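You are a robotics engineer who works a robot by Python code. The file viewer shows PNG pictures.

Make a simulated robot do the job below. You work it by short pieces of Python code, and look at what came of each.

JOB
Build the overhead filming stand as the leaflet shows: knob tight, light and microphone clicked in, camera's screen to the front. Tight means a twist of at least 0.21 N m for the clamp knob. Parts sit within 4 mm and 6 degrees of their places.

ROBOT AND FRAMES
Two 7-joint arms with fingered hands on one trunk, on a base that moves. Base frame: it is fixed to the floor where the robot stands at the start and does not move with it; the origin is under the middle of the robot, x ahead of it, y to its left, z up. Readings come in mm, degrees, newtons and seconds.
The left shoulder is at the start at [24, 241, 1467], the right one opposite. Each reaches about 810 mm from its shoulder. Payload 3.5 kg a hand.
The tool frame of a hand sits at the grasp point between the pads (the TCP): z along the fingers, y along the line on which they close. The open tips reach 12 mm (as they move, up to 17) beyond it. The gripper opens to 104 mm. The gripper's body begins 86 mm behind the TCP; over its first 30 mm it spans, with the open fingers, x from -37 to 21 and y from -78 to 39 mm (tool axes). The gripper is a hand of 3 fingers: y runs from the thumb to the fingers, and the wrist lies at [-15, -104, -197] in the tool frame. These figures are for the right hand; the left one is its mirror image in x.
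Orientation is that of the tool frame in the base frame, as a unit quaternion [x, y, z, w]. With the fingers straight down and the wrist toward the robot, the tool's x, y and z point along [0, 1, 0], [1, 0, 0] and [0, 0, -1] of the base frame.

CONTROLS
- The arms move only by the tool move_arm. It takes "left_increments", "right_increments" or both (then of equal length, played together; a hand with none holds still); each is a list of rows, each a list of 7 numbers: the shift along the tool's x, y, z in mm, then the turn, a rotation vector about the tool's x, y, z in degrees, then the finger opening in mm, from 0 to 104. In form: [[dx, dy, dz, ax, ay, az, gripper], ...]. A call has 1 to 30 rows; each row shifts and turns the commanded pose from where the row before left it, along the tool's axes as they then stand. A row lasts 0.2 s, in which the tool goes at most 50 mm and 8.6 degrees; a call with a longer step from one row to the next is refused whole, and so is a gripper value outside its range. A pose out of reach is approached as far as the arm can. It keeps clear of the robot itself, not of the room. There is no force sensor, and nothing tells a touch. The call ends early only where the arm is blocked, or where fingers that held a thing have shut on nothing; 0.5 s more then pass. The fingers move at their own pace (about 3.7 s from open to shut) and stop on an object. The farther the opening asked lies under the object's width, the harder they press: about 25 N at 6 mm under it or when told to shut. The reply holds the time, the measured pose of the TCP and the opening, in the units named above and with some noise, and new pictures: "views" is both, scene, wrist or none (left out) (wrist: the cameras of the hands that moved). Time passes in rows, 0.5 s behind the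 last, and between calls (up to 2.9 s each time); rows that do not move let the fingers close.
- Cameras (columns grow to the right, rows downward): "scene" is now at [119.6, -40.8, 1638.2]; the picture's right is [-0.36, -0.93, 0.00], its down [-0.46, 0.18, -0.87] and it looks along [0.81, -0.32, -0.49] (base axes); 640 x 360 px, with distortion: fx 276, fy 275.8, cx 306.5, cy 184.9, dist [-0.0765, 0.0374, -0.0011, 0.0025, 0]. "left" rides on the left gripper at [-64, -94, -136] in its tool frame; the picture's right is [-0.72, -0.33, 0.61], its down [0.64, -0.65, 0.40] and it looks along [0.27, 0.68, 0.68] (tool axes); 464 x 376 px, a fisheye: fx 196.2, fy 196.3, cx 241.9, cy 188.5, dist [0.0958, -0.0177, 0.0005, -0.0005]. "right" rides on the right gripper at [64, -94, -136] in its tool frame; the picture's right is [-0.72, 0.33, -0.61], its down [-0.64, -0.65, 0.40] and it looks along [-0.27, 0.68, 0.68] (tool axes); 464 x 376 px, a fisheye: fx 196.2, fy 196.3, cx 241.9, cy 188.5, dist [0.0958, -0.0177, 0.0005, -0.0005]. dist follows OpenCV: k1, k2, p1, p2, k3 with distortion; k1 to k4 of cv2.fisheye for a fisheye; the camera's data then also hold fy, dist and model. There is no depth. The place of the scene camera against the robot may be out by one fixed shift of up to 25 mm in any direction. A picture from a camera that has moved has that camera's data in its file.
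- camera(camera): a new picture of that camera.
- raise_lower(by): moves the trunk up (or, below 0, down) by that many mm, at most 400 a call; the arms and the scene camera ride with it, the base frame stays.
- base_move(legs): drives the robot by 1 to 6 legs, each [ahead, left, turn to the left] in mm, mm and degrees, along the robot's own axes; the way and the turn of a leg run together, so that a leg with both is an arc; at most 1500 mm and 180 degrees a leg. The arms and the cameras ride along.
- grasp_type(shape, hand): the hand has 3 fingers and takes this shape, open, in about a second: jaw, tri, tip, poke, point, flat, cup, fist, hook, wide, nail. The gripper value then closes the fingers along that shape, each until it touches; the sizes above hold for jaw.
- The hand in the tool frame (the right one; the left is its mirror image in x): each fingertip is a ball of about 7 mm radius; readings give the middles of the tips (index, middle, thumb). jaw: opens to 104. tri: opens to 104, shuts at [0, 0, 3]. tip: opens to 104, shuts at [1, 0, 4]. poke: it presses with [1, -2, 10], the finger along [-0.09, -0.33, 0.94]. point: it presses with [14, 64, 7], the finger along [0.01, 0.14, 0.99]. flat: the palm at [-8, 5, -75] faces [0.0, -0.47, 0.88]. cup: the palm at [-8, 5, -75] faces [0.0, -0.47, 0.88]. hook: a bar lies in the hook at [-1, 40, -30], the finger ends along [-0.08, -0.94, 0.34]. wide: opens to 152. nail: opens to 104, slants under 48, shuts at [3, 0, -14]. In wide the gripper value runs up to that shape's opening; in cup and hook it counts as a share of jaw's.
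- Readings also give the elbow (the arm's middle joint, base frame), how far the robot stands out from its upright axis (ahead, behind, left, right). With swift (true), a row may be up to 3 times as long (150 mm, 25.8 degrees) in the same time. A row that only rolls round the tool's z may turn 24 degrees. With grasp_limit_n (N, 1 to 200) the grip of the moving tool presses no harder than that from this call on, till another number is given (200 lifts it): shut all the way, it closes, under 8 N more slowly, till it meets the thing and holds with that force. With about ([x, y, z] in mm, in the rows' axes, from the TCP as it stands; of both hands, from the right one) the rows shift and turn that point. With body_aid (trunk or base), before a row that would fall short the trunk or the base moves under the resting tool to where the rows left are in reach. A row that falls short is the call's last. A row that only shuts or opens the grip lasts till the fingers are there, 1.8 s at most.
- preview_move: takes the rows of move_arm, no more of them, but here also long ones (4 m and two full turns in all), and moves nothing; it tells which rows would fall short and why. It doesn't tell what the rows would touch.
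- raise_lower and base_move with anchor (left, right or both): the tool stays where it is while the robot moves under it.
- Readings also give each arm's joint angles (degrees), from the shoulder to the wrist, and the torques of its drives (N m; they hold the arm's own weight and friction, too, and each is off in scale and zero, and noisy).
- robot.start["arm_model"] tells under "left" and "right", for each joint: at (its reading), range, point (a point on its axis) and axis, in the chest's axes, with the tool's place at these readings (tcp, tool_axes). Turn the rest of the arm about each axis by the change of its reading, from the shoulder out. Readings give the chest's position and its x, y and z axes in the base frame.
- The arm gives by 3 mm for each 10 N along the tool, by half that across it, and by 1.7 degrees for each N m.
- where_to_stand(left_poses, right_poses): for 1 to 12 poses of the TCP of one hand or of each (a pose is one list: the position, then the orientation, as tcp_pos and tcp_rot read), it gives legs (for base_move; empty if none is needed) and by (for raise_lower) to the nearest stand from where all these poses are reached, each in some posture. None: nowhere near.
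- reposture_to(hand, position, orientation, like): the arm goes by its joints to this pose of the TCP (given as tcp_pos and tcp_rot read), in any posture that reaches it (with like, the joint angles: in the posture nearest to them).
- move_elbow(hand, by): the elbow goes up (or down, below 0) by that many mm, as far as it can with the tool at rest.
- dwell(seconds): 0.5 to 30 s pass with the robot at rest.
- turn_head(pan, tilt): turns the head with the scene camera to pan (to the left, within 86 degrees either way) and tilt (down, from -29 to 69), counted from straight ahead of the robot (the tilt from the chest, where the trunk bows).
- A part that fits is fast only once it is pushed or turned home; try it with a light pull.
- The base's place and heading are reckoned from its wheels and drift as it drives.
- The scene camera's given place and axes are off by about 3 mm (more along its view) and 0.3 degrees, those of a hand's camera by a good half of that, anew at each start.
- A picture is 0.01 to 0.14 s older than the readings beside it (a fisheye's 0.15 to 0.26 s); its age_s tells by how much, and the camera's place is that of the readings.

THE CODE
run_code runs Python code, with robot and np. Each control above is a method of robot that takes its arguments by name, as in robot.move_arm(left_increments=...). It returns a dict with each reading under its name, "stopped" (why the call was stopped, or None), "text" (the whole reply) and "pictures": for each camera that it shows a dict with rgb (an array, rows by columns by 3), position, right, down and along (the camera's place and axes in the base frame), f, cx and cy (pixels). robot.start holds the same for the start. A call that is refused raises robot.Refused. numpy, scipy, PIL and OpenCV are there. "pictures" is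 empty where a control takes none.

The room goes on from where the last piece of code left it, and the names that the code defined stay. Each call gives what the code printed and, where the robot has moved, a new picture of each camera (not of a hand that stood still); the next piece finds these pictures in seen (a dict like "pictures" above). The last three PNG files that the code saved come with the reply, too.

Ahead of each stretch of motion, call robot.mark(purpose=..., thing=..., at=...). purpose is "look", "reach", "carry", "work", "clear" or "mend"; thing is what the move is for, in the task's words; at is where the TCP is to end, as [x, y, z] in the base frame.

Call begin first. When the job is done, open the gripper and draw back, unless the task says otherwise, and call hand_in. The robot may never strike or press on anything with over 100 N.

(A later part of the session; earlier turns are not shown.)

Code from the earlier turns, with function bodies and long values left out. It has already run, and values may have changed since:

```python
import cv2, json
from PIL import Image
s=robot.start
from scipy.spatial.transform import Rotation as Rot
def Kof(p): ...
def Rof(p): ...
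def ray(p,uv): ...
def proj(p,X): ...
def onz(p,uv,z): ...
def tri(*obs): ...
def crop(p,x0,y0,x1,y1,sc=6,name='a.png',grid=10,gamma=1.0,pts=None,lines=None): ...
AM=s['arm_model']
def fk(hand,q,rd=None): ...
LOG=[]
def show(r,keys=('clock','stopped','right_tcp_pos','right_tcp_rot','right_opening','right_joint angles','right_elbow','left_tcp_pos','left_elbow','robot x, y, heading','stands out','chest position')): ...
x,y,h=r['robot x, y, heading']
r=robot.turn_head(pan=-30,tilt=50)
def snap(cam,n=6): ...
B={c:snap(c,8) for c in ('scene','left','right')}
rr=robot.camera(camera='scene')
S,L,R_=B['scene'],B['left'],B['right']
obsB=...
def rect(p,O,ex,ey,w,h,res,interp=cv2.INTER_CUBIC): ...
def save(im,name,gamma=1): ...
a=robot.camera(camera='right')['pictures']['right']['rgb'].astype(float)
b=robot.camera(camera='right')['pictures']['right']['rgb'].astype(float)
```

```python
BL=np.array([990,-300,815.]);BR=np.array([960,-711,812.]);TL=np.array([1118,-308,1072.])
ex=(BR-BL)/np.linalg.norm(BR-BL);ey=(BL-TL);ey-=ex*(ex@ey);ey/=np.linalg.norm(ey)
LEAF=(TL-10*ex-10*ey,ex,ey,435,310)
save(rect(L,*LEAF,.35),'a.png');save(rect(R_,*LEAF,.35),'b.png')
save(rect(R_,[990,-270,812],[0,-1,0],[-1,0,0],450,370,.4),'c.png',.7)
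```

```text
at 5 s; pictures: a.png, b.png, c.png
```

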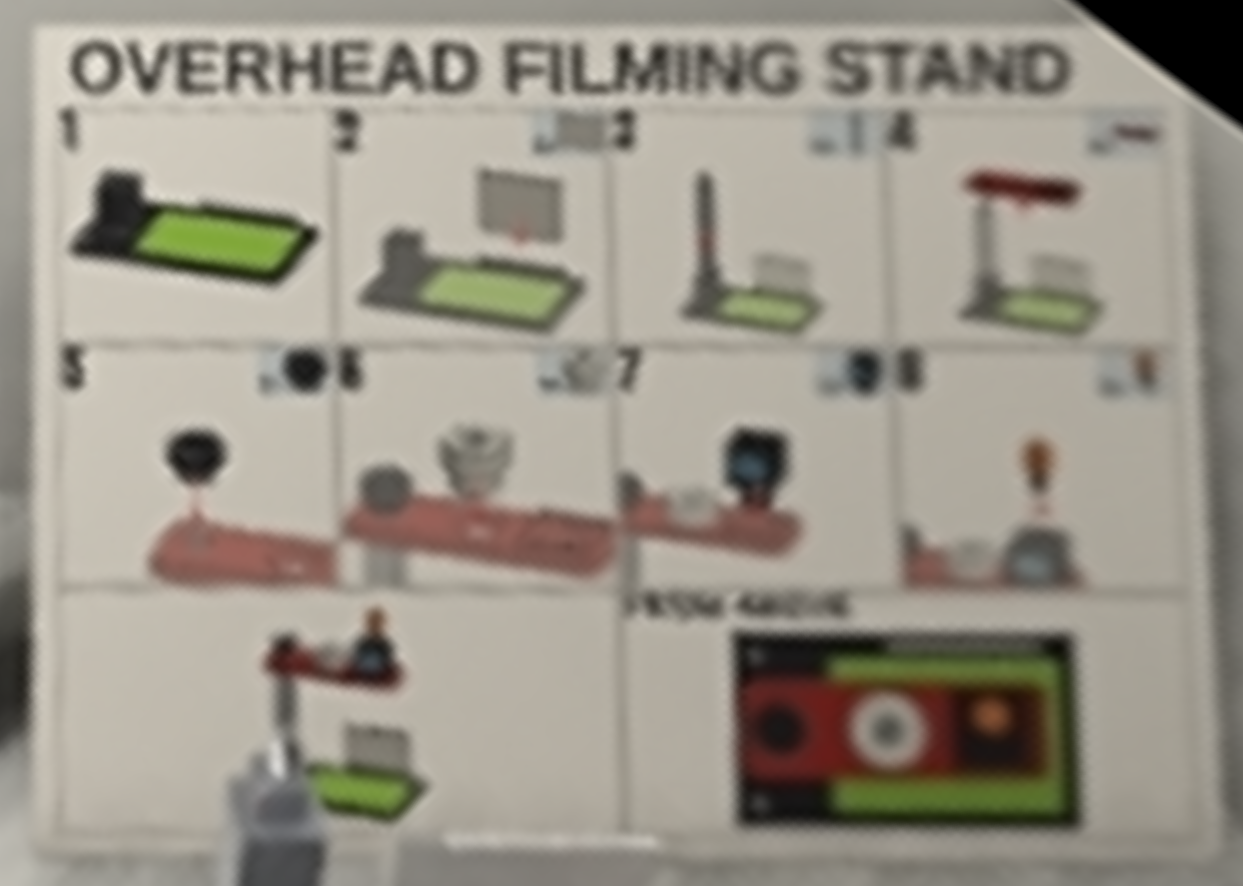

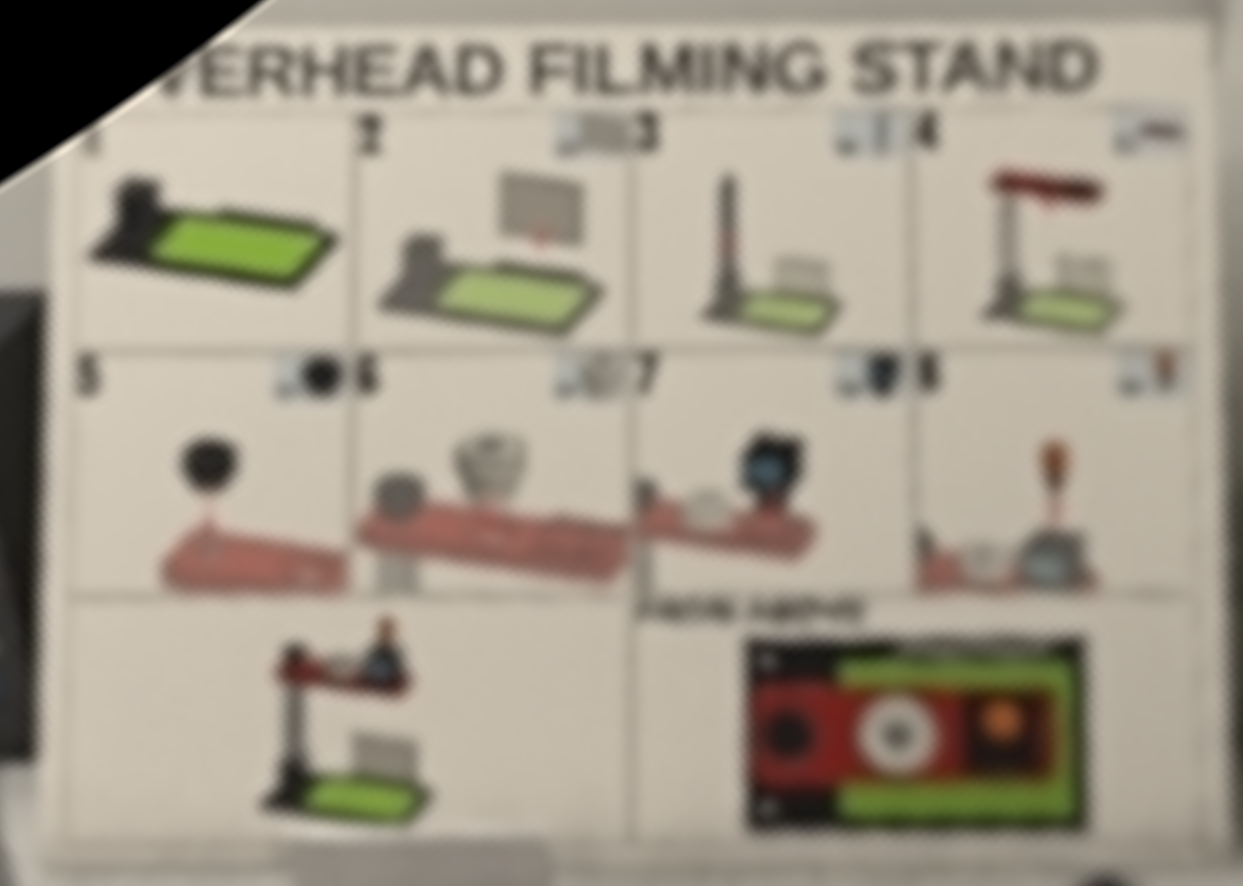

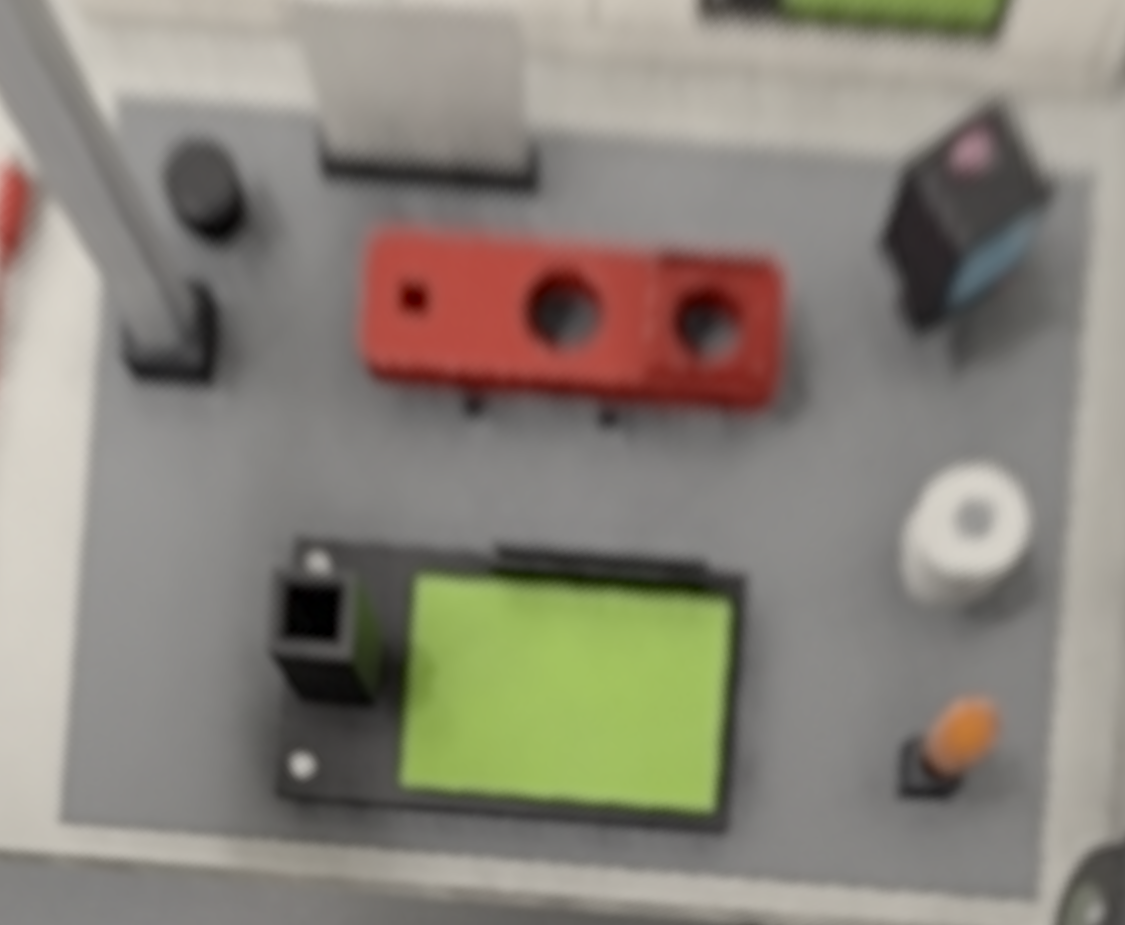

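```python
rB=LOG[-1]
VIEWS=[]   # all pictures with their readings
def keep(r,cams=('scene','left','right'),n=6,tag=''):
    out={}
    for c in cams:
        p=snap(c,n); p['cam']=c; p['rd']={k:v for k,v in r.items() if k not in('pictures','text')}; p['tag']=tag; p['id']=len(VIEWS); VIEWS.append(p); out[c]=p
    return out
for c in B:
    p=B[c];p['cam']=c;p['rd']={k:v for k,v in rB.items() if k not in('pictures','text')};p['tag']='B';p['id']=len(VIEWS);VIEWS.append(p)
robot.mark(purpose='reach',thing='reflector card',at=rB['right_tcp_pos'])
r=robot.raise_lower(by=-220,anchor='both'); show(r); print(r['text'])
C=keep(r,tag='C')
```

```text
clock 6.8
stopped None
right_tcp_pos [619.8, -585.4, 1051.9]
right_tcp_rot [0.792, 0.61, 0.0, 0.0]
right_opening 103.7
right_joint angles [0.7, 110.7, -42.6, 122.9, 22.7, -18.1, 83.5]
right_elbow [324.7, -585.6, 1456.9]
left_tcp_pos [719.8, -211.3, 1061.6]
left_elbow [618.1, 64.9, 1108.3]
robot x, y, heading [405.4, -61.5, -14.8]
stands out [416.0, 240.0, 300.0, 597.0]
chest position [419.5, -61.2, 1368.0]
clock: 6.8
left_tcp_pos: [719.8, -211.3, 1061.6]
left_tcp_rot: [0.792, 0.611, 0.0, 0.001]
left_opening: 103.5
left_shape: jaw
left_fingertips: [[-6.1, 57.5, 3.6], [10.8, 58.5, 4.1], [-0.1, -58.9, 1.9]]
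left_joint angles: [27.4, -7.9, -62.6, 112.0, -15.1, -112.8, 56.0]
left_joint torques: [12.15, -5.59, 2.57, 3.44, -0.23, 0.27, 0.11]
left_elbow: [618.1, 64.9, 1108.3]
left hand out of reach, approached as far as the arm can: row 1
right_tcp_pos: [619.8, -585.4, 1051.9]
right_tcp_rot: [0.792, 0.61, 0.0, 0.0]
right_opening: 103.7
right_shape: jaw
right_fingertips: [[5.9, 57.3, 2.9], [-11.3, 58.5, 4.1], [0.1, -59.3, 2.5]]
right_joint angles: [0.7, 110.7, -42.6, 122.9, 22.7, -18.1, 83.5]
right_joint torques: [3.94, 10.25, 4.46, -0.32, -0.26, 0.28, -0.24]
right_elbow: [324.7, -585.6, 1456.9]
trunk travel left (down, up): [-462.0, 292.0]
robot x, y, heading: [405.4, -61.5, -14.8]
stands out: [416.0, 240.0, 300.0, 597.0]
chest position: [419.5, -61.2, 1368.0]
chest axes: [[0.9665, -0.2543, -0.0344], [0.2545, 0.9671, 0.0], [0.0333, -0.0088, 0.9994]]
head pan, tilt: [-30.0, 50.0]
at 7 s; pictures: scene
```

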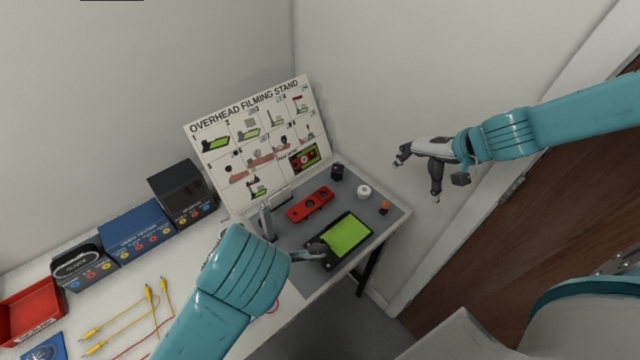

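```python
from scipy.optimize import least_squares
from scipy.spatial.transform import Slerp
RD=np.array([[0,1,0],[1,0,0],[0,0,-1.]])
def Rz(a): return Rot.from_euler('z',a,degrees=True).as_matrix()
def Rx(a): return Rot.from_euler('x',a,degrees=True).as_matrix()
def Ry(a): return Rot.from_euler('y',a,degrees=True).as_matrix()
def down(yaw): return Rz(yaw)@RD
def pose(r,h): return np.array(r[h+'_tcp_pos'],float),Rot.from_quat(r[h+'_tcp_rot']).as_matrix()
CMD={h:[*pose(r,h),104.] for h in ('left','right')}
def ik(hand,p,R,rd,q0=None,w=0.02):
    q0=np.array(rd[hand+'_joint angles'] if q0 is None else q0,float);rg=np.array(AM[hand]['range'])
    def f(q):
        t,Rr,_=fk(hand,q,rd)
        return np.r_[t-p,200*Rot.from_matrix(Rr@R.T).as_rotvec(),w*(q-q0)]
    o=least_squares(f,np.clip(q0,rg[:,0]+2.1,rg[:,1]-2.1),bounds=(rg[:,0]+2,rg[:,1]-2))
    return o.x,np.linalg.norm(o.fun[:6]),fk(hand,o.x,rd)[2][3]
def path(hand,wps,step=35,ang=7,n=None,blend=25,ease=True):
    "wps: (pos,R,opening); None keeps. Rounded corners, eased ends."
    W=[tuple(CMD[hand])]
    for w in wps: W.append(tuple(W[-1][i] if w[i] is None else (np.array(w[i],float) if i<2 else float(w[i])) for i in range(3)))
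    P=np.array([w[0] for w in W]);Rs=Rot.from_matrix([w[1] for w in W]);G=np.array([w[2] for w in W])
    d=np.linalg.norm(np.diff(P,axis=0),axis=1);a=np.degrees((Rs[:-1].inv()*Rs[1:]).magnitude())
    c=np.maximum(np.maximum(d/step,a/ang),1e-3);t=np.r_[0,np.cumsum(c)]
    N=max(int(np.ceil(t[-1]+(1 if ease and t[-1]>1.5 else 0)-1e-6)),1) if n is None else n
    wv=np.ones(N)
    if ease and N>2: wv[0]=wv[-1]=.5
    ts=np.minimum(np.cumsum(wv)/wv.sum()*t[-1],t[-1]);sl=Slerp(t,Rs)
    lin=lambda x:np.array([np.interp(x,t,P[:,k]) for k in range(3)])
    out=[]
    for x in ts:
        p=lin(x)
        for i in range(1,len(W)-1):
            b=min(blend/step,c[i-1]/2,c[i]/2)
            if b>0 and abs(x-t[i])<b:
                u=(x-t[i]+b)/(2*b);p=(1-u)**2*lin(t[i]-b)+2*u*(1-u)*P[i]+u*u*lin(t[i]+b)
        k=min(np.searchsorted(t,x-1e-9),len(W)-1)
        out.append((p,sl(x).as_matrix(),G[max(k,1)]))
    return out
def rows(hand,seq):
    p,R,_=CMD[hand];o=[]
    for q,Q,g in seq:
        o.append([float(v) for v in np.r_[R.T@(q-p),np.degrees(Rot.from_matrix(R.T@Q).as_rotvec()),g]]);p,R=q,Q
    return o
def rv(R): return np.degrees(Rot.from_matrix(R).as_rotvec())
def run(right=None,left=None,**kw):
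    global r
    a={}
    if right: a['right_increments']=rows('right',right)
    if left: a['left_increments']=rows('left',left)
    r=robot.move_arm(**a,**kw);LOG.append(r)
    known=set(s.keys())
    print('t',r['clock'],'stopped',r['stopped'],{k:v for k,v in r.items() if k not in known})
    for h,q in (('right',right),('left',left)):
        if q:
            CMD[h]=list(q[-1]);p,R=pose(r,h)
            print(h,'at',p,'err',p-CMD[h][0],'rot err',rv(R@CMD[h][1].T),'open',r[h+'_opening'],'elbow',r[h+'_elbow'])
            print('  q',r[h+'_joint angles'],'tau',r[h+'_joint torques'],'tips',r[h+'_fingertips'],'chest',r['chest position'])
    return r
def prev(hand,seq): print(robot.preview_move(**{hand+'_increments':rows(hand,seq)})['text'])
sl_=path('left',[([790,-150,1110],down(-70),30)]);prev('left',sl_)
sr_=path('right',[([790,-470,1090],down(-4.5),60)],n=len(sl_));prev('right',sr_)
rd2=dict(r);rd2['chest position']=[425,-62,1248]
print(len(sl_),ik('left',np.array([790,-150,990]),down(-70),rd2))
for n_,p_,y_ in [('card',[935,-440,855],-4),('slot',[765,-510,860],-4),('post',[860,-337,940],-4),('knob',[912,-352,815],-4),('k0',[725,-395,1000],-4),('k+',[725,-395,1000],80),('k-',[725,-395,1000],-60),('k--',[725,-395,1000],-90),('light',[770,-650,825],-25),('cam',[878,-640,845],-50),('cam2',[878,-640,845],40),('camend',[716,-512,1020],-94),('mic',[686,-640,845],-25),('micend',[720,-512,1080],-25)]:
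    print(n_,*ik('right',np.array(p_),down(y_),rd2))
```

```text
every row is in reach
left fingertips at the last pose, as now bent (base frame): [[804.0, -206.0, 1107.0], [820.0, -202.0, 1106.0], [769.0, -94.0, 1108.0]]
every row is in reach
right fingertips at the last pose, as now bent (base frame): [[848.0, -469.0, 1086.0], [847.0, -486.0, 1085.0], [731.0, -466.0, 1087.0]]
9 (array([ 35.46,  10.81, -38.35, 119.33,  37.37, -97.03,   3.39]), np.float64(0.015479282302863034), array([ 693.5 ,  156.38, 1009.9 ]))
card [ 54.7   33.66 -62.5   69.54  44.75 -49.24  25.76] 0.03630141534736874 [ 557.85 -496.59 1097.28]
slot [ 33.32  66.91 -54.58 104.67  44.65 -43.08  34.09] 0.025710368244221612 [ 398.98 -581.28 1136.54]
post [ 54.29  39.54 -62.58 107.36  35.6  -74.26  49.6 ] 0.020884752403322777 [ 537.59 -518.53 1105.68]
knob [ 49.15  28.79 -66.74  77.61  29.81 -52.32  42.78] 0.024520733052601964 [ 556.1  -471.45 1067.34]
k0 [ 42.98  67.72 -47.63 137.86  46.46 -76.2   52.8 ] 0.02517246740431433 [ 413.35 -587.93 1158.9 ]
k+ [-43.52 145.     8.72 105.63   5.86  40.98  64.17] 0.020996878490318793 [ 531.42 -513.9  1402.06]
k- [-54.87 145.    40.45 133.76  64.43 -79.28 143.4 ] 0.046332181445836326 [ 563.29 -510.16 1370.04]
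k-- [  94.86   40.44 -103.63  122.31   70.93 -113.    155.71] 0.04516885057621398 [ 578.34 -531.36 1253.05]
light [ 35.07  63.49 -53.4   78.96  49.04 -36.84  34.75] 0.03601100981037663 [ 412.96 -576.01 1126.6 ]
cam [ 51.87  40.19 -53.66  57.22  30.26 -56.47  56.86] 0.033864718868944696 [ 530.24 -521.36 1102.3 ]
cam2 [ 70.69  32.99 -99.84  11.38 -31.76  59.24  84.45] 32.91831103248348 [ 587.56 -498.72 1145.31]
camend [  90.35   59.71  -94.09  119.19   61.15 -113.    134.6 ] 0.05795665993341904 [ 491.5  -582.57 1240.26]
mic [ 16.64  80.43 -46.27  98.39  41.95 -31.43  51.33] 0.02646271162822417 [ 344.21 -593.45 1184.  ]
micend [-12.41 145.    -8.63 129.67  60.78 -21.94  94.85] 0.018712458621113544 [ 423.57 -492.88 1477.24]
at 7 s; pictures: scene
```

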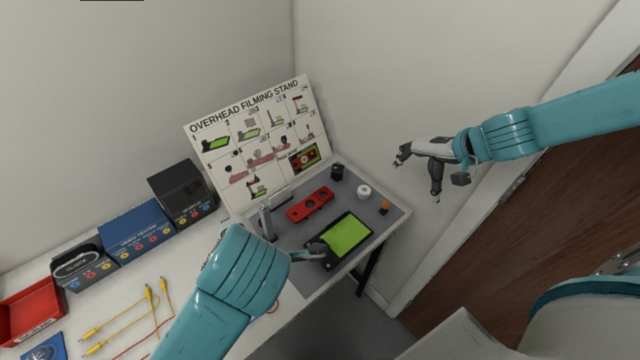

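```python
sl_=path('left',[([790,-150,1070],down(-70),30)])
sr_=path('right',[([790,-470,1060],down(-4.5),60)],n=len(sl_))
robot.mark(purpose='reach',thing='reflector card',at=[790,-470,980])
run(right=sr_,left=sl_)
if r['stopped'] is None:
    D0=keep(r,tag='D0')
    r=robot.raise_lower(by=-80);show(r);print(r['chest axes'])
    for h in CMD: CMD[h][:2]=pose(r,h)
    D=keep(r,tag='D')
```

```text
t 9.1 stopped None {"left joints allow a turn about the tool's z of": [190.0, -70.0], "right joints allow a turn about the tool's z of": [60.0, -80.0]}
right at [ 791.3 -469.5 1058.1] err [ 1.3  0.5 -1.9] rot err [ 0.01  0.16 -0.12] open 58.6 elbow [499.9, -566.6, 1446.6]
  q [-58.0, 129.2, 25.7, 112.1, 39.9, -27.1, 84.4] tau [8.69, 3.48, 5.2, -1.0, -0.64, 0.2, -0.12] tips [[6.3, 37.8, 3.5], [-10.8, 36.6, 3.6], [0.4, -37.7, 3.1]] chest [419.3, -61.4, 1367.7]
left at [ 789.7 -150.6 1068.3] err [-0.3 -0.6 -1.7] rot err [ 0.11  0.02 -0.3 ] open 29.3 elbow [710.4, 203.6, 1155.0]
  q [41.1, 21.9, -51.9, 116.0, 42.3, -81.1, 10.7] tau [15.29, 0.05, 6.11, 2.6, -0.04, 0.59, 0.2] tips [[-5.2, 21.8, 3.9], [10.1, 21.4, 4.4], [-0.3, -22.5, 2.6]] chest [419.3, -61.4, 1367.7]
clock 10.6
stopped None
right_tcp_pos [789.3, -469.4, 978.9]
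right_tcp_rot [0.735, 0.678, 0.0, -0.001]
right_opening 58.6
right_joint angles [-57.6, 123.5, 30.0, 115.4, 40.7, -31.4, 79.0]
right_elbow [490.7, -584.5, 1351.2]
left_tcp_pos [789.8, -149.5, 990.8]
left_elbow [719.5, 202.0, 1071.1]
robot x, y, heading [405.4, -61.5, -14.8]
stands out [545.0, 240.0, 403.0, 562.0]
chest position [433.3, -65.4, 1287.8]
[[0.9647, -0.2539, -0.0703], [0.2545, 0.9671, -0.0001], [0.068, -0.0178, 0.9975]]
at 11 s; pictures: scene, right, left
```

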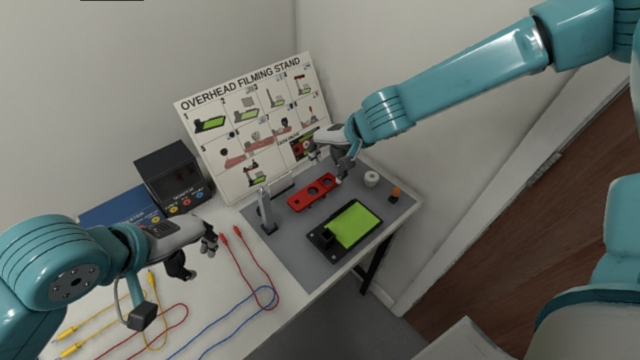

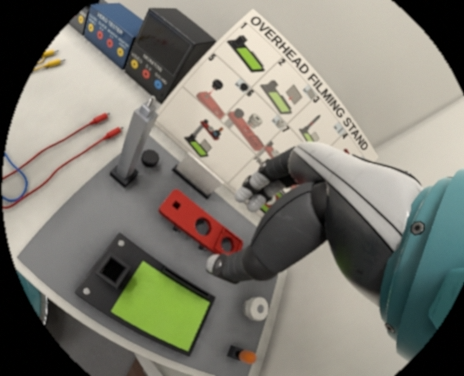

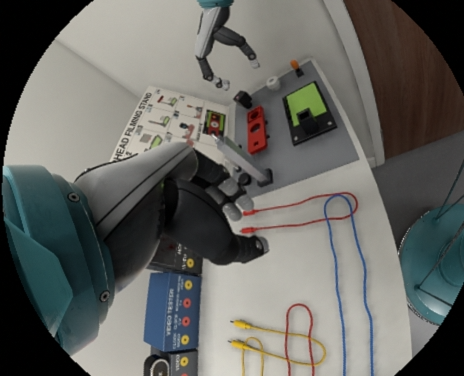

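```python
from scipy.ndimage import map_coordinates, gaussian_filter
for p in VIEWS: p['pos0']=np.array(p['position']);p['R0']=Rof(p)
CAL={c:np.zeros(6) for c in ('scene','left','right')}
def setpose(p,cal=None,d=None):
    if 'pos0' not in p: p['pos0']=np.array(p['position']);p['R0']=Rof(p)
    v=(CAL[p['cam']] if cal is None else cal)+(p.get('d',np.zeros(6)) if d is None else d)
    R=p['R0']@Rot.from_rotvec(np.radians(v[3:])).as_matrix()
    p['position']=p['pos0']+p['R0']@v[:3];p['right'],p['down'],p['along']=R.T
LM=[]
def addlm(name,X,ex,ey,half): LM.append(dict(name=name,X=np.array(X,float),ex=np.array(ex,float),ey=np.array(ey,float),h=half))
HX,HY=[0,-1,0],[-1,0,0]
for n in ('matFL','gFL','gFR','gBR','scr1','scr2','hole','ltop','matBL'):
    a,b,c=obsB[n];addlm(n,tri((B['left'],b),(B['right'],c))[0],HX,HY,{'scr1':8,'scr2':9,'ltop':12,'hole':12}.get(n,14))
addlm('matFR',onz(B['right'],(205,270),803),HX,HY,14)
for i,uv in enumerate([(282,187),(271,198),(330,248),(332,264),(300,275)][:4]): addlm('cable%d'%i,onz(B['left'],uv,806),HX,HY,28)
O,ex,ey=LEAF[:3]
for i,(a,b) in enumerate([(150,70),(400,70),(650,70),(950,70),(120,210),(260,240),(410,270),(520,210),(730,290),(1020,190),(1010,295),(195,455),(305,370),(390,490),(475,455),(755,465),(865,370),(1038,460),(1030,560),(790,690),(1030,690),(1030,790),(830,790),(200,555),(740,605)]):
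    addlm('leaf%d'%i,O+ex*a*.35+ey*b*.35,ex,ey,24)
def patch(p,l,m=0,X=None,res=.5):
    X=l['X'] if X is None else X;h=l['h']+m
    return rect(p,X-h*l['ex']-h*l['ey'],l['ex'],l['ey'],2*h+res/2,2*h+res/2,res)
def inview(p,X,m=6):
    u=proj(p,X);H,W=p['rgb'].shape[:2]
    if (np.array(X)-p['position'])@p['along']<=0: return False
    if p['model']=='fisheye' and np.hypot(u[0]-p['cx'],u[1]-p['cy'])>236-m: return False
    return m<u[0]<W-m and m<u[1]<H-m
def match(p,l,m=8,res=.5):
    if not inview(p,l['X'],10): return None
    I=patch(p,l,m);c=cv2.matchTemplate(I,l['T'],cv2.TM_CCOEFF_NORMED)
    j,i=np.unravel_index(c.argmax(),c.shape)
    if i in(0,c.shape[1]-1) or j in(0,c.shape[0]-1): return None
    f=lambda a,b,c_:.5*(a-c_)/(a-2*b+c_)
    dx=(i+f(*c[j,i-1:i+2]))*res-m;dy=(j+f(*c[j-1:j+2,i]))*res-m
    return proj(p,l['X']+dx*l['ex']+dy*l['ey']),c[j,i]
CAL['scene'][:3]=[-3,-10,0]
for p in VIEWS:setpose(p)
def ba(m=10,thr=.9):
    obs=[]
    for k,l in enumerate(LM):
        ref=VIEWS[l['ref']]
        l['T']=patch(ref,l)
        for p in VIEWS:
            if p['id']>l.get('until',1e9): continue
            o=match(p,l,m)
            if o and o[1]>thr: obs.append((p['id'],k,*o[0]))
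    obs=np.array(obs);nv=len(VIEWS);cams=list(CAL);X0=np.array([l['X'] for l in LM])
    x0=np.r_[np.concatenate([CAL[c] for c in cams]),np.concatenate([p.get('d',np.zeros(6)) for p in VIEWS]),X0.ravel()]
    sc=np.r_[[12]*3,[.3]*3,[2]*3,[.2]*3,[2]*3,[.2]*3];sv=np.tile([.35]*3+[.07]*3,nv)
    idx=[np.where(obs[:,0]==i)[0] for i in range(nv)]
    def f(x,raw=False):
        X=x[18+6*nv:].reshape(-1,3);e=np.zeros((len(obs),2))
        for i,p in enumerate(VIEWS):
            ci=cams.index(p['cam']);setpose(p,x[6*ci:6*ci+6],x[18+6*i:24+6*i])
            if len(idx[i]): e[idx[i]]=proj(p,X[obs[idx[i],1].astype(int)])-obs[idx[i],2:]
        if raw:return e
        e=e/.2;n=np.linalg.norm(e,axis=1,keepdims=True)+1e-9;e=e*np.sqrt(4*np.log1p(n*n/4))/n
        return np.r_[e.ravel(),x[:18]/sc,x[18:18+6*nv]/sv,(X-X0).ravel()/30]
    o=least_squares(f,x0,max_nfev=25);x=o.x;e=f(x,True)
    for i,c in enumerate(cams):CAL[c]=x[6*i:6*i+6]
    for i,p in enumerate(VIEWS):p['d']=x[18+6*i:24+6*i];setpose(p)
    for l,X in zip(LM,x[18+6*nv:].reshape(-1,3)):l['X']=X
    sd=np.sqrt(np.diag(np.linalg.inv(o.jac.T@o.jac)))
    print(len(obs),'median',np.median(np.linalg.norm(e,axis=1)),[len(i) for i in idx])
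    for i,c in enumerate(cams):print(c,CAL[c],sd[6*i:6*i+6])
    for k,l in enumerate(LM): l['n']=int((obs[:,1]==k).sum());l['sd']=sd[18+6*nv+3*k:21+6*nv+3*k]
for l in LM:l['ref']=B['right']['id'] if l['name']=='matFR' else B['left']['id']
ba(12,.85);ba(5)
for l in LM:print(l['name'],l['X'],l['n'],l['sd'])
for p in VIEWS:print(p['tag'],p['cam'],p['d'])
```

```text
378 median 0.05972616534040717 [34, 38, 35, 32, 38, 35, 35, 26, 22, 35, 26, 22]
scene [ -0.53 -13.56   0.43  -0.19  -0.07   0.22] [1.18 1.52 1.45 0.1  0.1  0.1 ]
left [ 0.26  3.31 -3.54 -0.11  0.03 -0.33] [0.96 0.84 1.06 0.09 0.08 0.09]
right [ 1.05  0.16  1.54 -0.01 -0.1   0.01] [1.06 0.94 1.08 0.09 0.09 0.09]
376 median 0.0568707067845033 [34, 38, 35, 32, 38, 35, 34, 26, 22, 35, 25, 22]
scene [ -0.53 -13.3    0.35  -0.18  -0.07   0.21] [1.19 1.52 1.45 0.1  0.1  0.1 ]
left [ 0.51  3.48 -3.39 -0.12  0.02 -0.34] [0.96 0.84 1.06 0.09 0.08 0.09]
right [ 1.    0.31  1.76 -0.01 -0.1  -0.  ] [1.06 0.94 1.08 0.09 0.09 0.09]
matFL [ 663.14 -286.79  800.23] 10 [0.68 0.66 1.6 ]
gFL [ 675.59 -429.46  811.4 ] 12 [0.74 0.76 1.59]
gFR [ 665.14 -554.34  811.34] 12 [0.86 0.93 1.63]
gBR [ 747.82 -562.37  812.56] 12 [0.87 0.93 1.64]
scr1 [ 762.81 -396.64  813.25] 11 [0.7  0.69 1.59]
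scr2 [ 682.87 -390.52  813.04] 12 [0.71 0.71 1.57]
hole [ 859.74 -437.11  823.54] 12 [0.78 0.74 1.61]
ltop [ 767.91 -649.81  835.1 ] 12 [0.98 1.09 1.67]
matBL [ 962.75 -311.28  800.73] 6 [1.3  0.83 2.17]
matFR [ 631.6  -690.61  801.37] 2 [ 6.01 12.91 26.34]
cable0 [ 916.36 -271.11  804.67] 5 [1.15 0.74 2.12]
cable1 [ 922.18 -231.91  804.66] 7 [0.89 0.7  1.74]
cable2 [ 727.66 -231.67  800.89] 9 [0.64 0.62 1.62]
cable3 [ 703.79 -211.07  800.64] 6 [0.66 0.63 1.78]
leaf0 [1130.67 -352.03 1051.77] 8 [1.17 0.85 1.53]
leaf1 [1123.05 -443.5  1051.87] 11 [1.13 0.91 1.52]
leaf2 [1115.45 -534.26 1051.88] 12 [1.18 1.01 1.53]
leaf3 [1106.35 -642.82 1052.19] 11 [1.31 1.18 1.57]
leaf4 [1105.41 -338.5  1006.44] 10 [1.09 0.8  1.54]
leaf5 [1095.41 -388.61  997.59] 10 [1.11 0.82 1.54]
leaf6 [1085.87 -442.81  987.53] 10 [1.13 0.87 1.55]
leaf7 [1093.33 -483.72 1006.75] 11 [1.12 0.92 1.54]
leaf8 [1073.02 -557.51  981.55] 11 [1.16 1.01 1.56]
leaf9 [1082.25 -664.21 1013.79] 10 [1.32 1.21 1.59]
leaf10 [1063.91 -658.01  980.26] 10 [1.29 1.19 1.61]
leaf11 [1058.13 -361.34  929.11] 10 [1.05 0.77 1.58]
leaf12 [1070.7  -402.72  955.97] 10 [1.09 0.81 1.57]
leaf13 [1046.44 -430.72  918.43] 10 [1.09 0.82 1.6 ]
leaf14 [1049.88 -461.9   929.65] 10 [1.12 0.86 1.6 ]
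leaf15 [1040.23 -561.87  926.8 ] 10 [1.14 1.01 1.6 ]
leaf16 [1054.25 -603.65  956.79] 10 [1.2  1.08 1.6 ]
leaf17 [1032.9  -662.28  929.35] 9 [1.29 1.2  1.65]
leaf18 [1015.44 -656.89  898.31] 9 [1.27 1.19 1.67]
leaf19 [ 999.49 -568.81  857.38] 9 [1.17 1.03 1.7 ]
leaf20 [ 992.42 -652.56  858.37] 8 [1.26 1.19 1.72]
leaf21 [ 975.16 -649.8   828.36] 8 [1.25 1.19 1.76]
leaf22 [ 980.86 -579.97  827.67] 11 [1.12 1.03 1.72]
leaf23 [1040.59 -361.7   897.48] 10 [1.03 0.76 1.61]
leaf24 [1015.45 -552.71  883.77] 10 [1.11 0.99 1.64]
B scene [-0.   -0.04  0.09  0.01 -0.    0.  ]
B left [ 0.11 -0.18  0.23  0.05  0.05  0.02]
B right [-0.12 -0.26 -0.2   0.09 -0.06 -0.01]
C scene [ 0.01 -0.01  0.03 -0.    0.    0.  ]
C left [-0.13  0.23 -0.4   0.05  0.01  0.05]
C right [-0.18  0.08  0.04  0.04  0.01 -0.04]
D0 scene [ 0.   -0.02  0.01 -0.   -0.    0.01]
D0 left [-0.1  -0.06  0.21 -0.19 -0.09 -0.26]
D0 right [ 0.13  0.15 -0.44 -0.06 -0.01 -0.04]
D scene [-0.01  0.06 -0.14 -0.01 -0.    0.  ]
D left [ 0.14  0.12 -0.13  0.07  0.03  0.14]
D right [ 0.19  0.03  0.66 -0.06  0.05  0.09]
at 11 s; pictures: none, as the robot has not moved
```

```python
def vcam(p,X,half,size=500,up=(0,0,1)):
    "upright pinhole view of p centred on X"
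    X=np.array(X,float);z=X-p['position'];d=np.linalg.norm(z);z/=d
    x=np.cross(z,up);x/=np.linalg.norm(x);y=np.cross(z,x);res=2*half/size
    im=rect(p,X-half*x-half*y,x,y,2*half-res/2,2*half-res/2,res,cv2.INTER_LANCZOS4)
    return dict(rgb=im,position=p['position'].copy(),right=x,down=y,along=z,f=d/res,fy=d/res,cx=size/2,cy=size/2,dist=np.zeros(5),model='radial')
def look(ps,X,half,name='a.png',size=500,gamma=.7,edges=None,pts=None,cols=3,both=False,norm=False):
    ims=[];vs=[]
    for p in ps:
        v=vcam(p,X,half,size);vs.append(v);a=v['rgb']/255
        if norm: lo,hi=np.percentile(a,[.2,norm]);a=(a-lo)/(hi-lo)
        c=(255*np.clip(a,0,1)**gamma).astype(np.uint8).copy()
        cv2.putText(c,'%s %s %s'%(p.get('tag'),p.get('cam'),p.get('id')),(4,14),0,.45,(255,255,0),1)
        if both: ims.append(c.copy())
        for E in (edges or []):
            cv2.polylines(c,[np.round(proj(v,np.array(E))*16).astype(np.int32)],False,(255,0,255),1,cv2.LINE_AA,4)
        for q in (pts if pts is not None else []): cv2.drawMarker(c,tuple(int(round(t)) for t in proj(v,q)),(0,255,255),cv2.MARKER_CROSS,9,1)
        ims.append(c)
    cols=min(cols,len(ims))
    while len(ims)%cols: ims.append(np.zeros_like(ims[0]))
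    Image.fromarray(np.vstack([np.hstack(ims[i:i+cols]) for i in range(0,len(ims),cols)])).save(name)
    return vs
VS=[D['right'],D0['right'],B['right'],B['left'],D['left'],D['scene']]
va=look(VS,[925,-442,830],65,'a.png');vb=look(VS,[758,-508,815],60,'b.png',norm=60);vc=look(VS,[858,-337,960],35,'c.png',gamma=1)
```

```text
at 11 s; pictures: a.png, b.png, c.png
```

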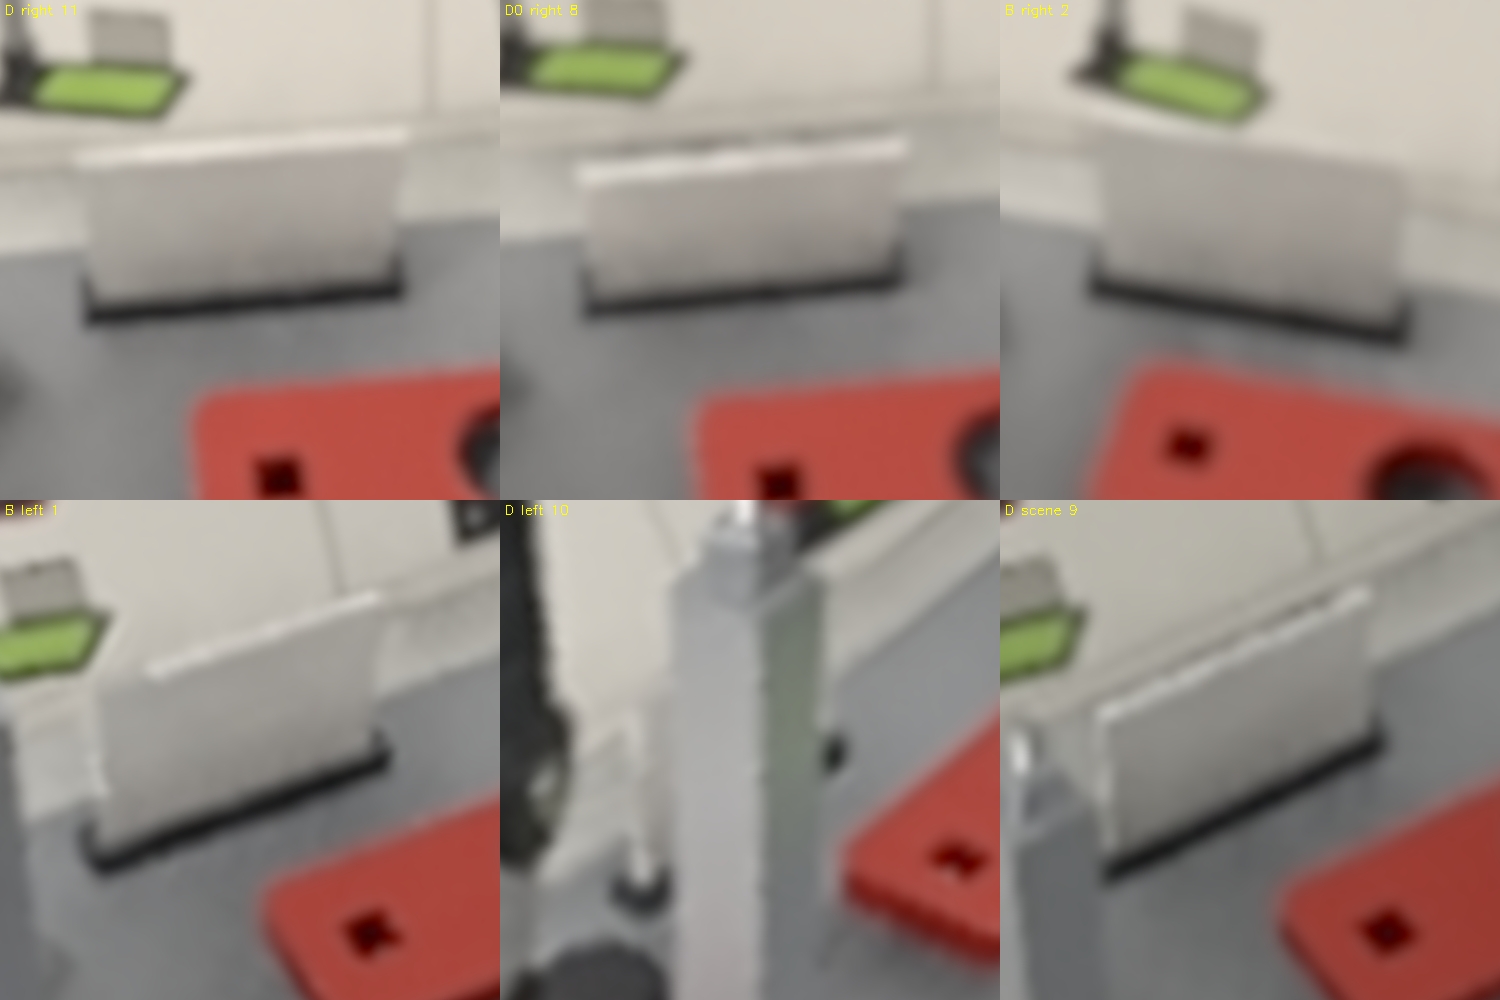

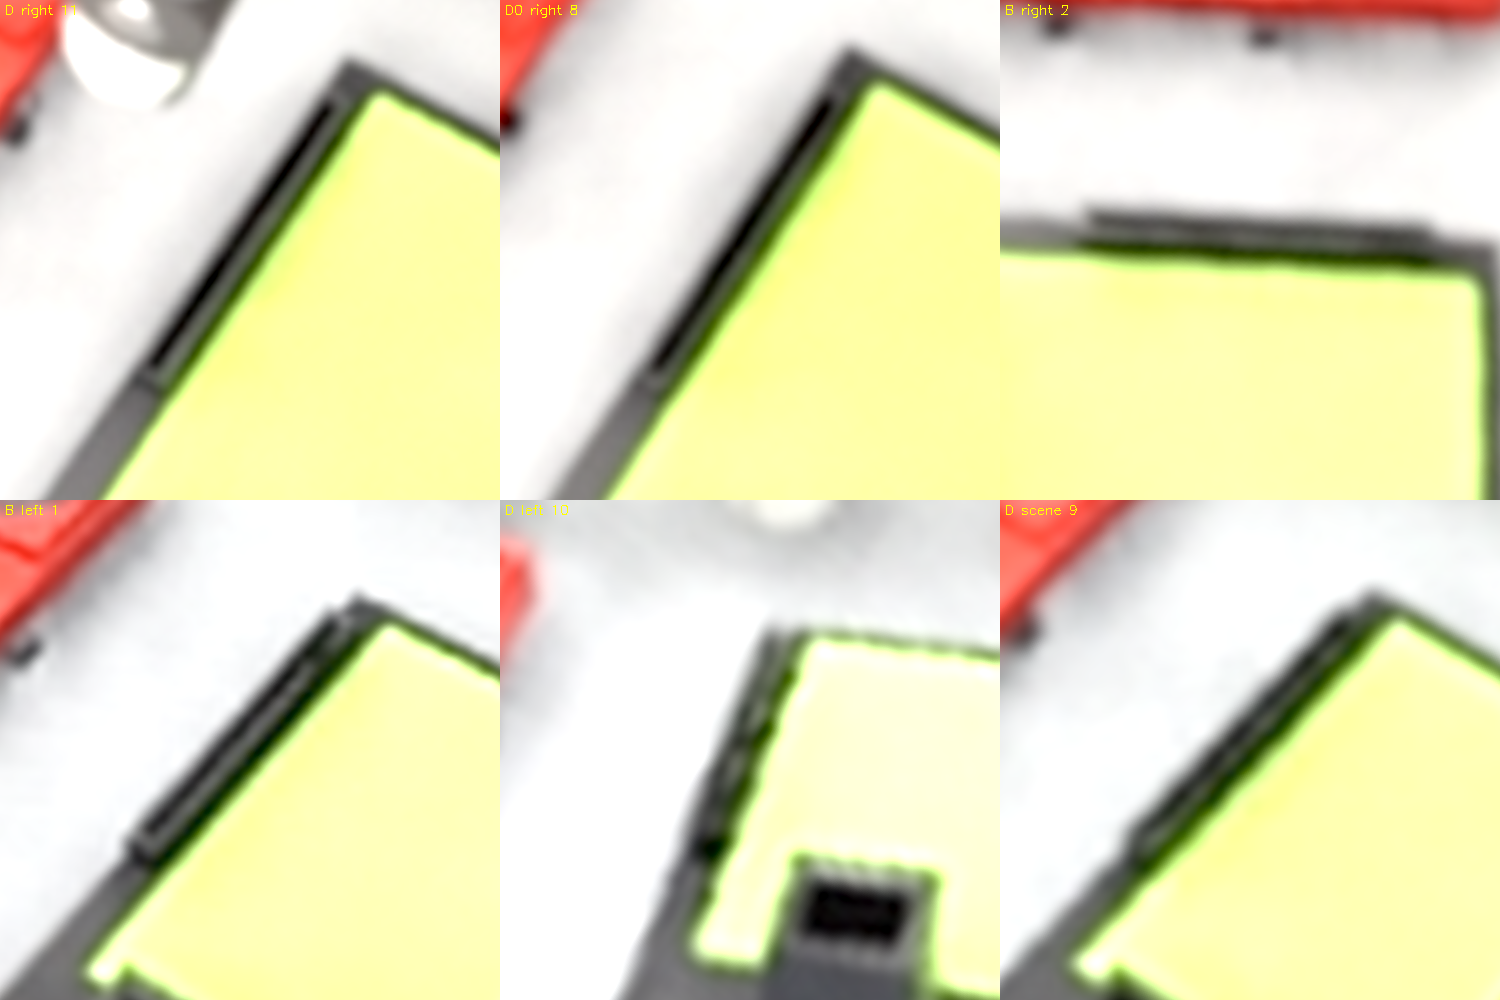

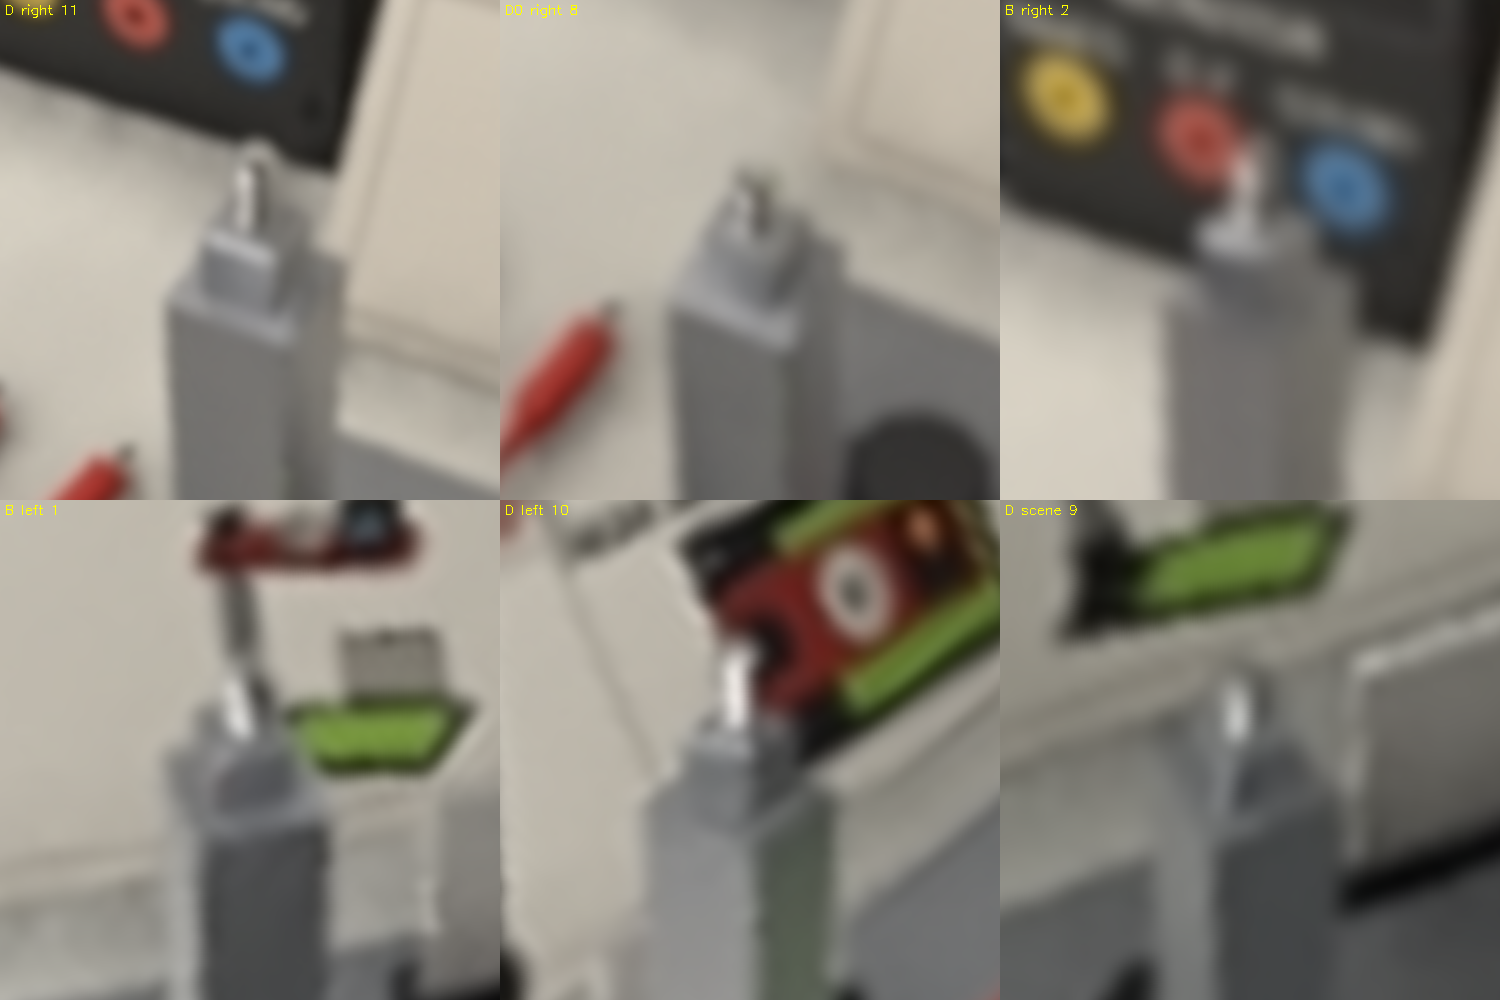

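```python
YAW=-4.78;RT=Rz(YAW);OT=np.array([722.3,-399.5,0])
def W(*a): 
    x=np.array(a[0] if len(a)==1 else a,float);return x@RT.T+OT
def Tb(X): return (np.array(X,float)-OT)@RT
def vt(vs,pts,cols=3,size=500,name=''):
    o=[(vs[int(y//size)*cols+int(x//size)],np.array([x%size,y%size])) for x,y in pts]
    X,e=tri(*o);print(name,'T',Tb(X),'res',np.linalg.norm(e,axis=1));return X
vt(va,[(78,161),(577,176),(1098,717),(96,690)],name='card TL')
vt(va,[(407,134),(907,146),(380,596),(1368,593)],name='card TR')
vt(va,[(85,327),(584,320),(1090,294),(100,875),(1106,886)],name='holder FL')
vt(va,[(404,299),(903,285),(1408,346),(390,765),(1386,746)],name='holder FR')
vt(vb,[(154,369),(654,373),(146,838),(1090,217)],name='slot L')
vt(vb,[(332,103),(831,97),(336,618),(1428,233)],name='slot R')
vt(vc,[(257,153),(755,183),(1254,142),(243,680),(740,648),(1245,672)],name='stud top')
vt(vc,[(165,306),(668,308),(1162,300),(203,838),(757,836),(1215,853)],name='sh FL')
vt(vc,[(291,345),(794,350),(333,818),(838,787),(1338,808)],name='sh FR')
vt(vc,[(345,265),(846,243),(1356,270)],name='sh BR')
vt(vc,[(165,750),(644,803),(1150,775)],name='sh BL')
vt(vc,[(203,237),(704,240),(1198,240),(742,750)],name='peg FL')
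vt(vc,[(273,262),(774,268),(797,728)],name='peg FR')
def top(ps,u,v,z,hu,hv,res=.15,name='a.png',gamma=.7,norm=False,cols=3,grid=10,edges=None):
    ims=[]
    for p in ps:
        a=rect(p,W(u+hu,v+hv,z),-RT[:,1],-RT[:,0],2*hv,2*hu,res,cv2.INTER_LANCZOS4)/255
        if norm: lo,hi=np.percentile(a,[.2,norm]);a=(a-lo)/(hi-lo)
        c=(255*np.clip(a,0,1)**gamma).astype(np.uint8).copy()
        for uu in range(int(np.ceil((u-hu)/grid))*grid,int(u+hu)+1,grid):
            y=int(round((u+hu-uu)/res));cv2.putText(c,str(uu),(0,y+4),0,.35,(255,0,255),1)
            for vv in range(int(np.ceil((v-hv)/grid))*grid,int(v+hv)+1,grid):
                x=int(round((v+hv-vv)/res));cv2.circle(c,(x,y),1,(0,255,255),-1);cv2.putText(c,str(vv),(x-10,10),0,.35,(255,0,255),1)
        for E in (edges or []):
            q=Tb(onz(p,proj(p,np.array(E)),z));cv2.polylines(c,[np.round(np.c_[v+hv-q[:,1],u+hu-q[:,0]]/res*16).astype(np.int32)],False,(255,0,255),1,cv2.LINE_AA,4)
        ims.append(c)
    cols=min(cols,len(ims))
    while len(ims)%cols: ims.append(np.zeros_like(ims[0]))
    Image.fromarray(np.vstack([np.hstack(ims[i:i+cols]) for i in range(0,len(ims),cols)])).save(name)
vd=look(VS,W(0,0,845),32,'a.png',norm=60);ve=look(VS,[858,-337,810],32,'b.png',gamma=.8)
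top(VS[:4],48,-107,820,15,55,.15,'c.png',norm=55,cols=2)
```

```text
card TL T [208.69  15.79 865.71] res [0.86 1.5  3.34 4.2 ]
card TR T [210.57 -64.69 863.66] res [2.01 0.28 2.02 2.28]
holder FL T [203.8   19.53 805.01] res [1.71 1.92 2.34 1.97 1.17]
holder FR T [204.74 -68.14 805.42] res [3.34 2.51 2.12 1.3  0.76]
slot L T [ 46.67 -66.56 821.9 ] res [2.28 0.86 1.3  2.95]
slot R T [  47.16 -146.69  822.35] res [2.75 0.58 1.36 2.44]
stud top T [131.23  73.86 975.25] res [ 8.68  6.85  9.94 18.81  3.41  1.96]
sh FL T [121.37  82.66 952.7 ] res [0.9  7.84 2.94 2.61 6.09 5.82]
sh FR T [122.27  63.41 951.81] res [5.18 4.32 1.86 2.3  6.55]
sh BR T [141.44  63.61 953.21] res [7.06 2.83 5.75]
sh BL T [139.31  84.71 952.95] res [10.32  6.08 13.25]
peg FL T [126.68  79.29 962.69] res [0.78 1.86 8.68 6.49]
peg FR T [126.39  68.21 962.83] res [0.9  3.74 4.53]
at 11 s; pictures: a.png, b.png, c.png
```

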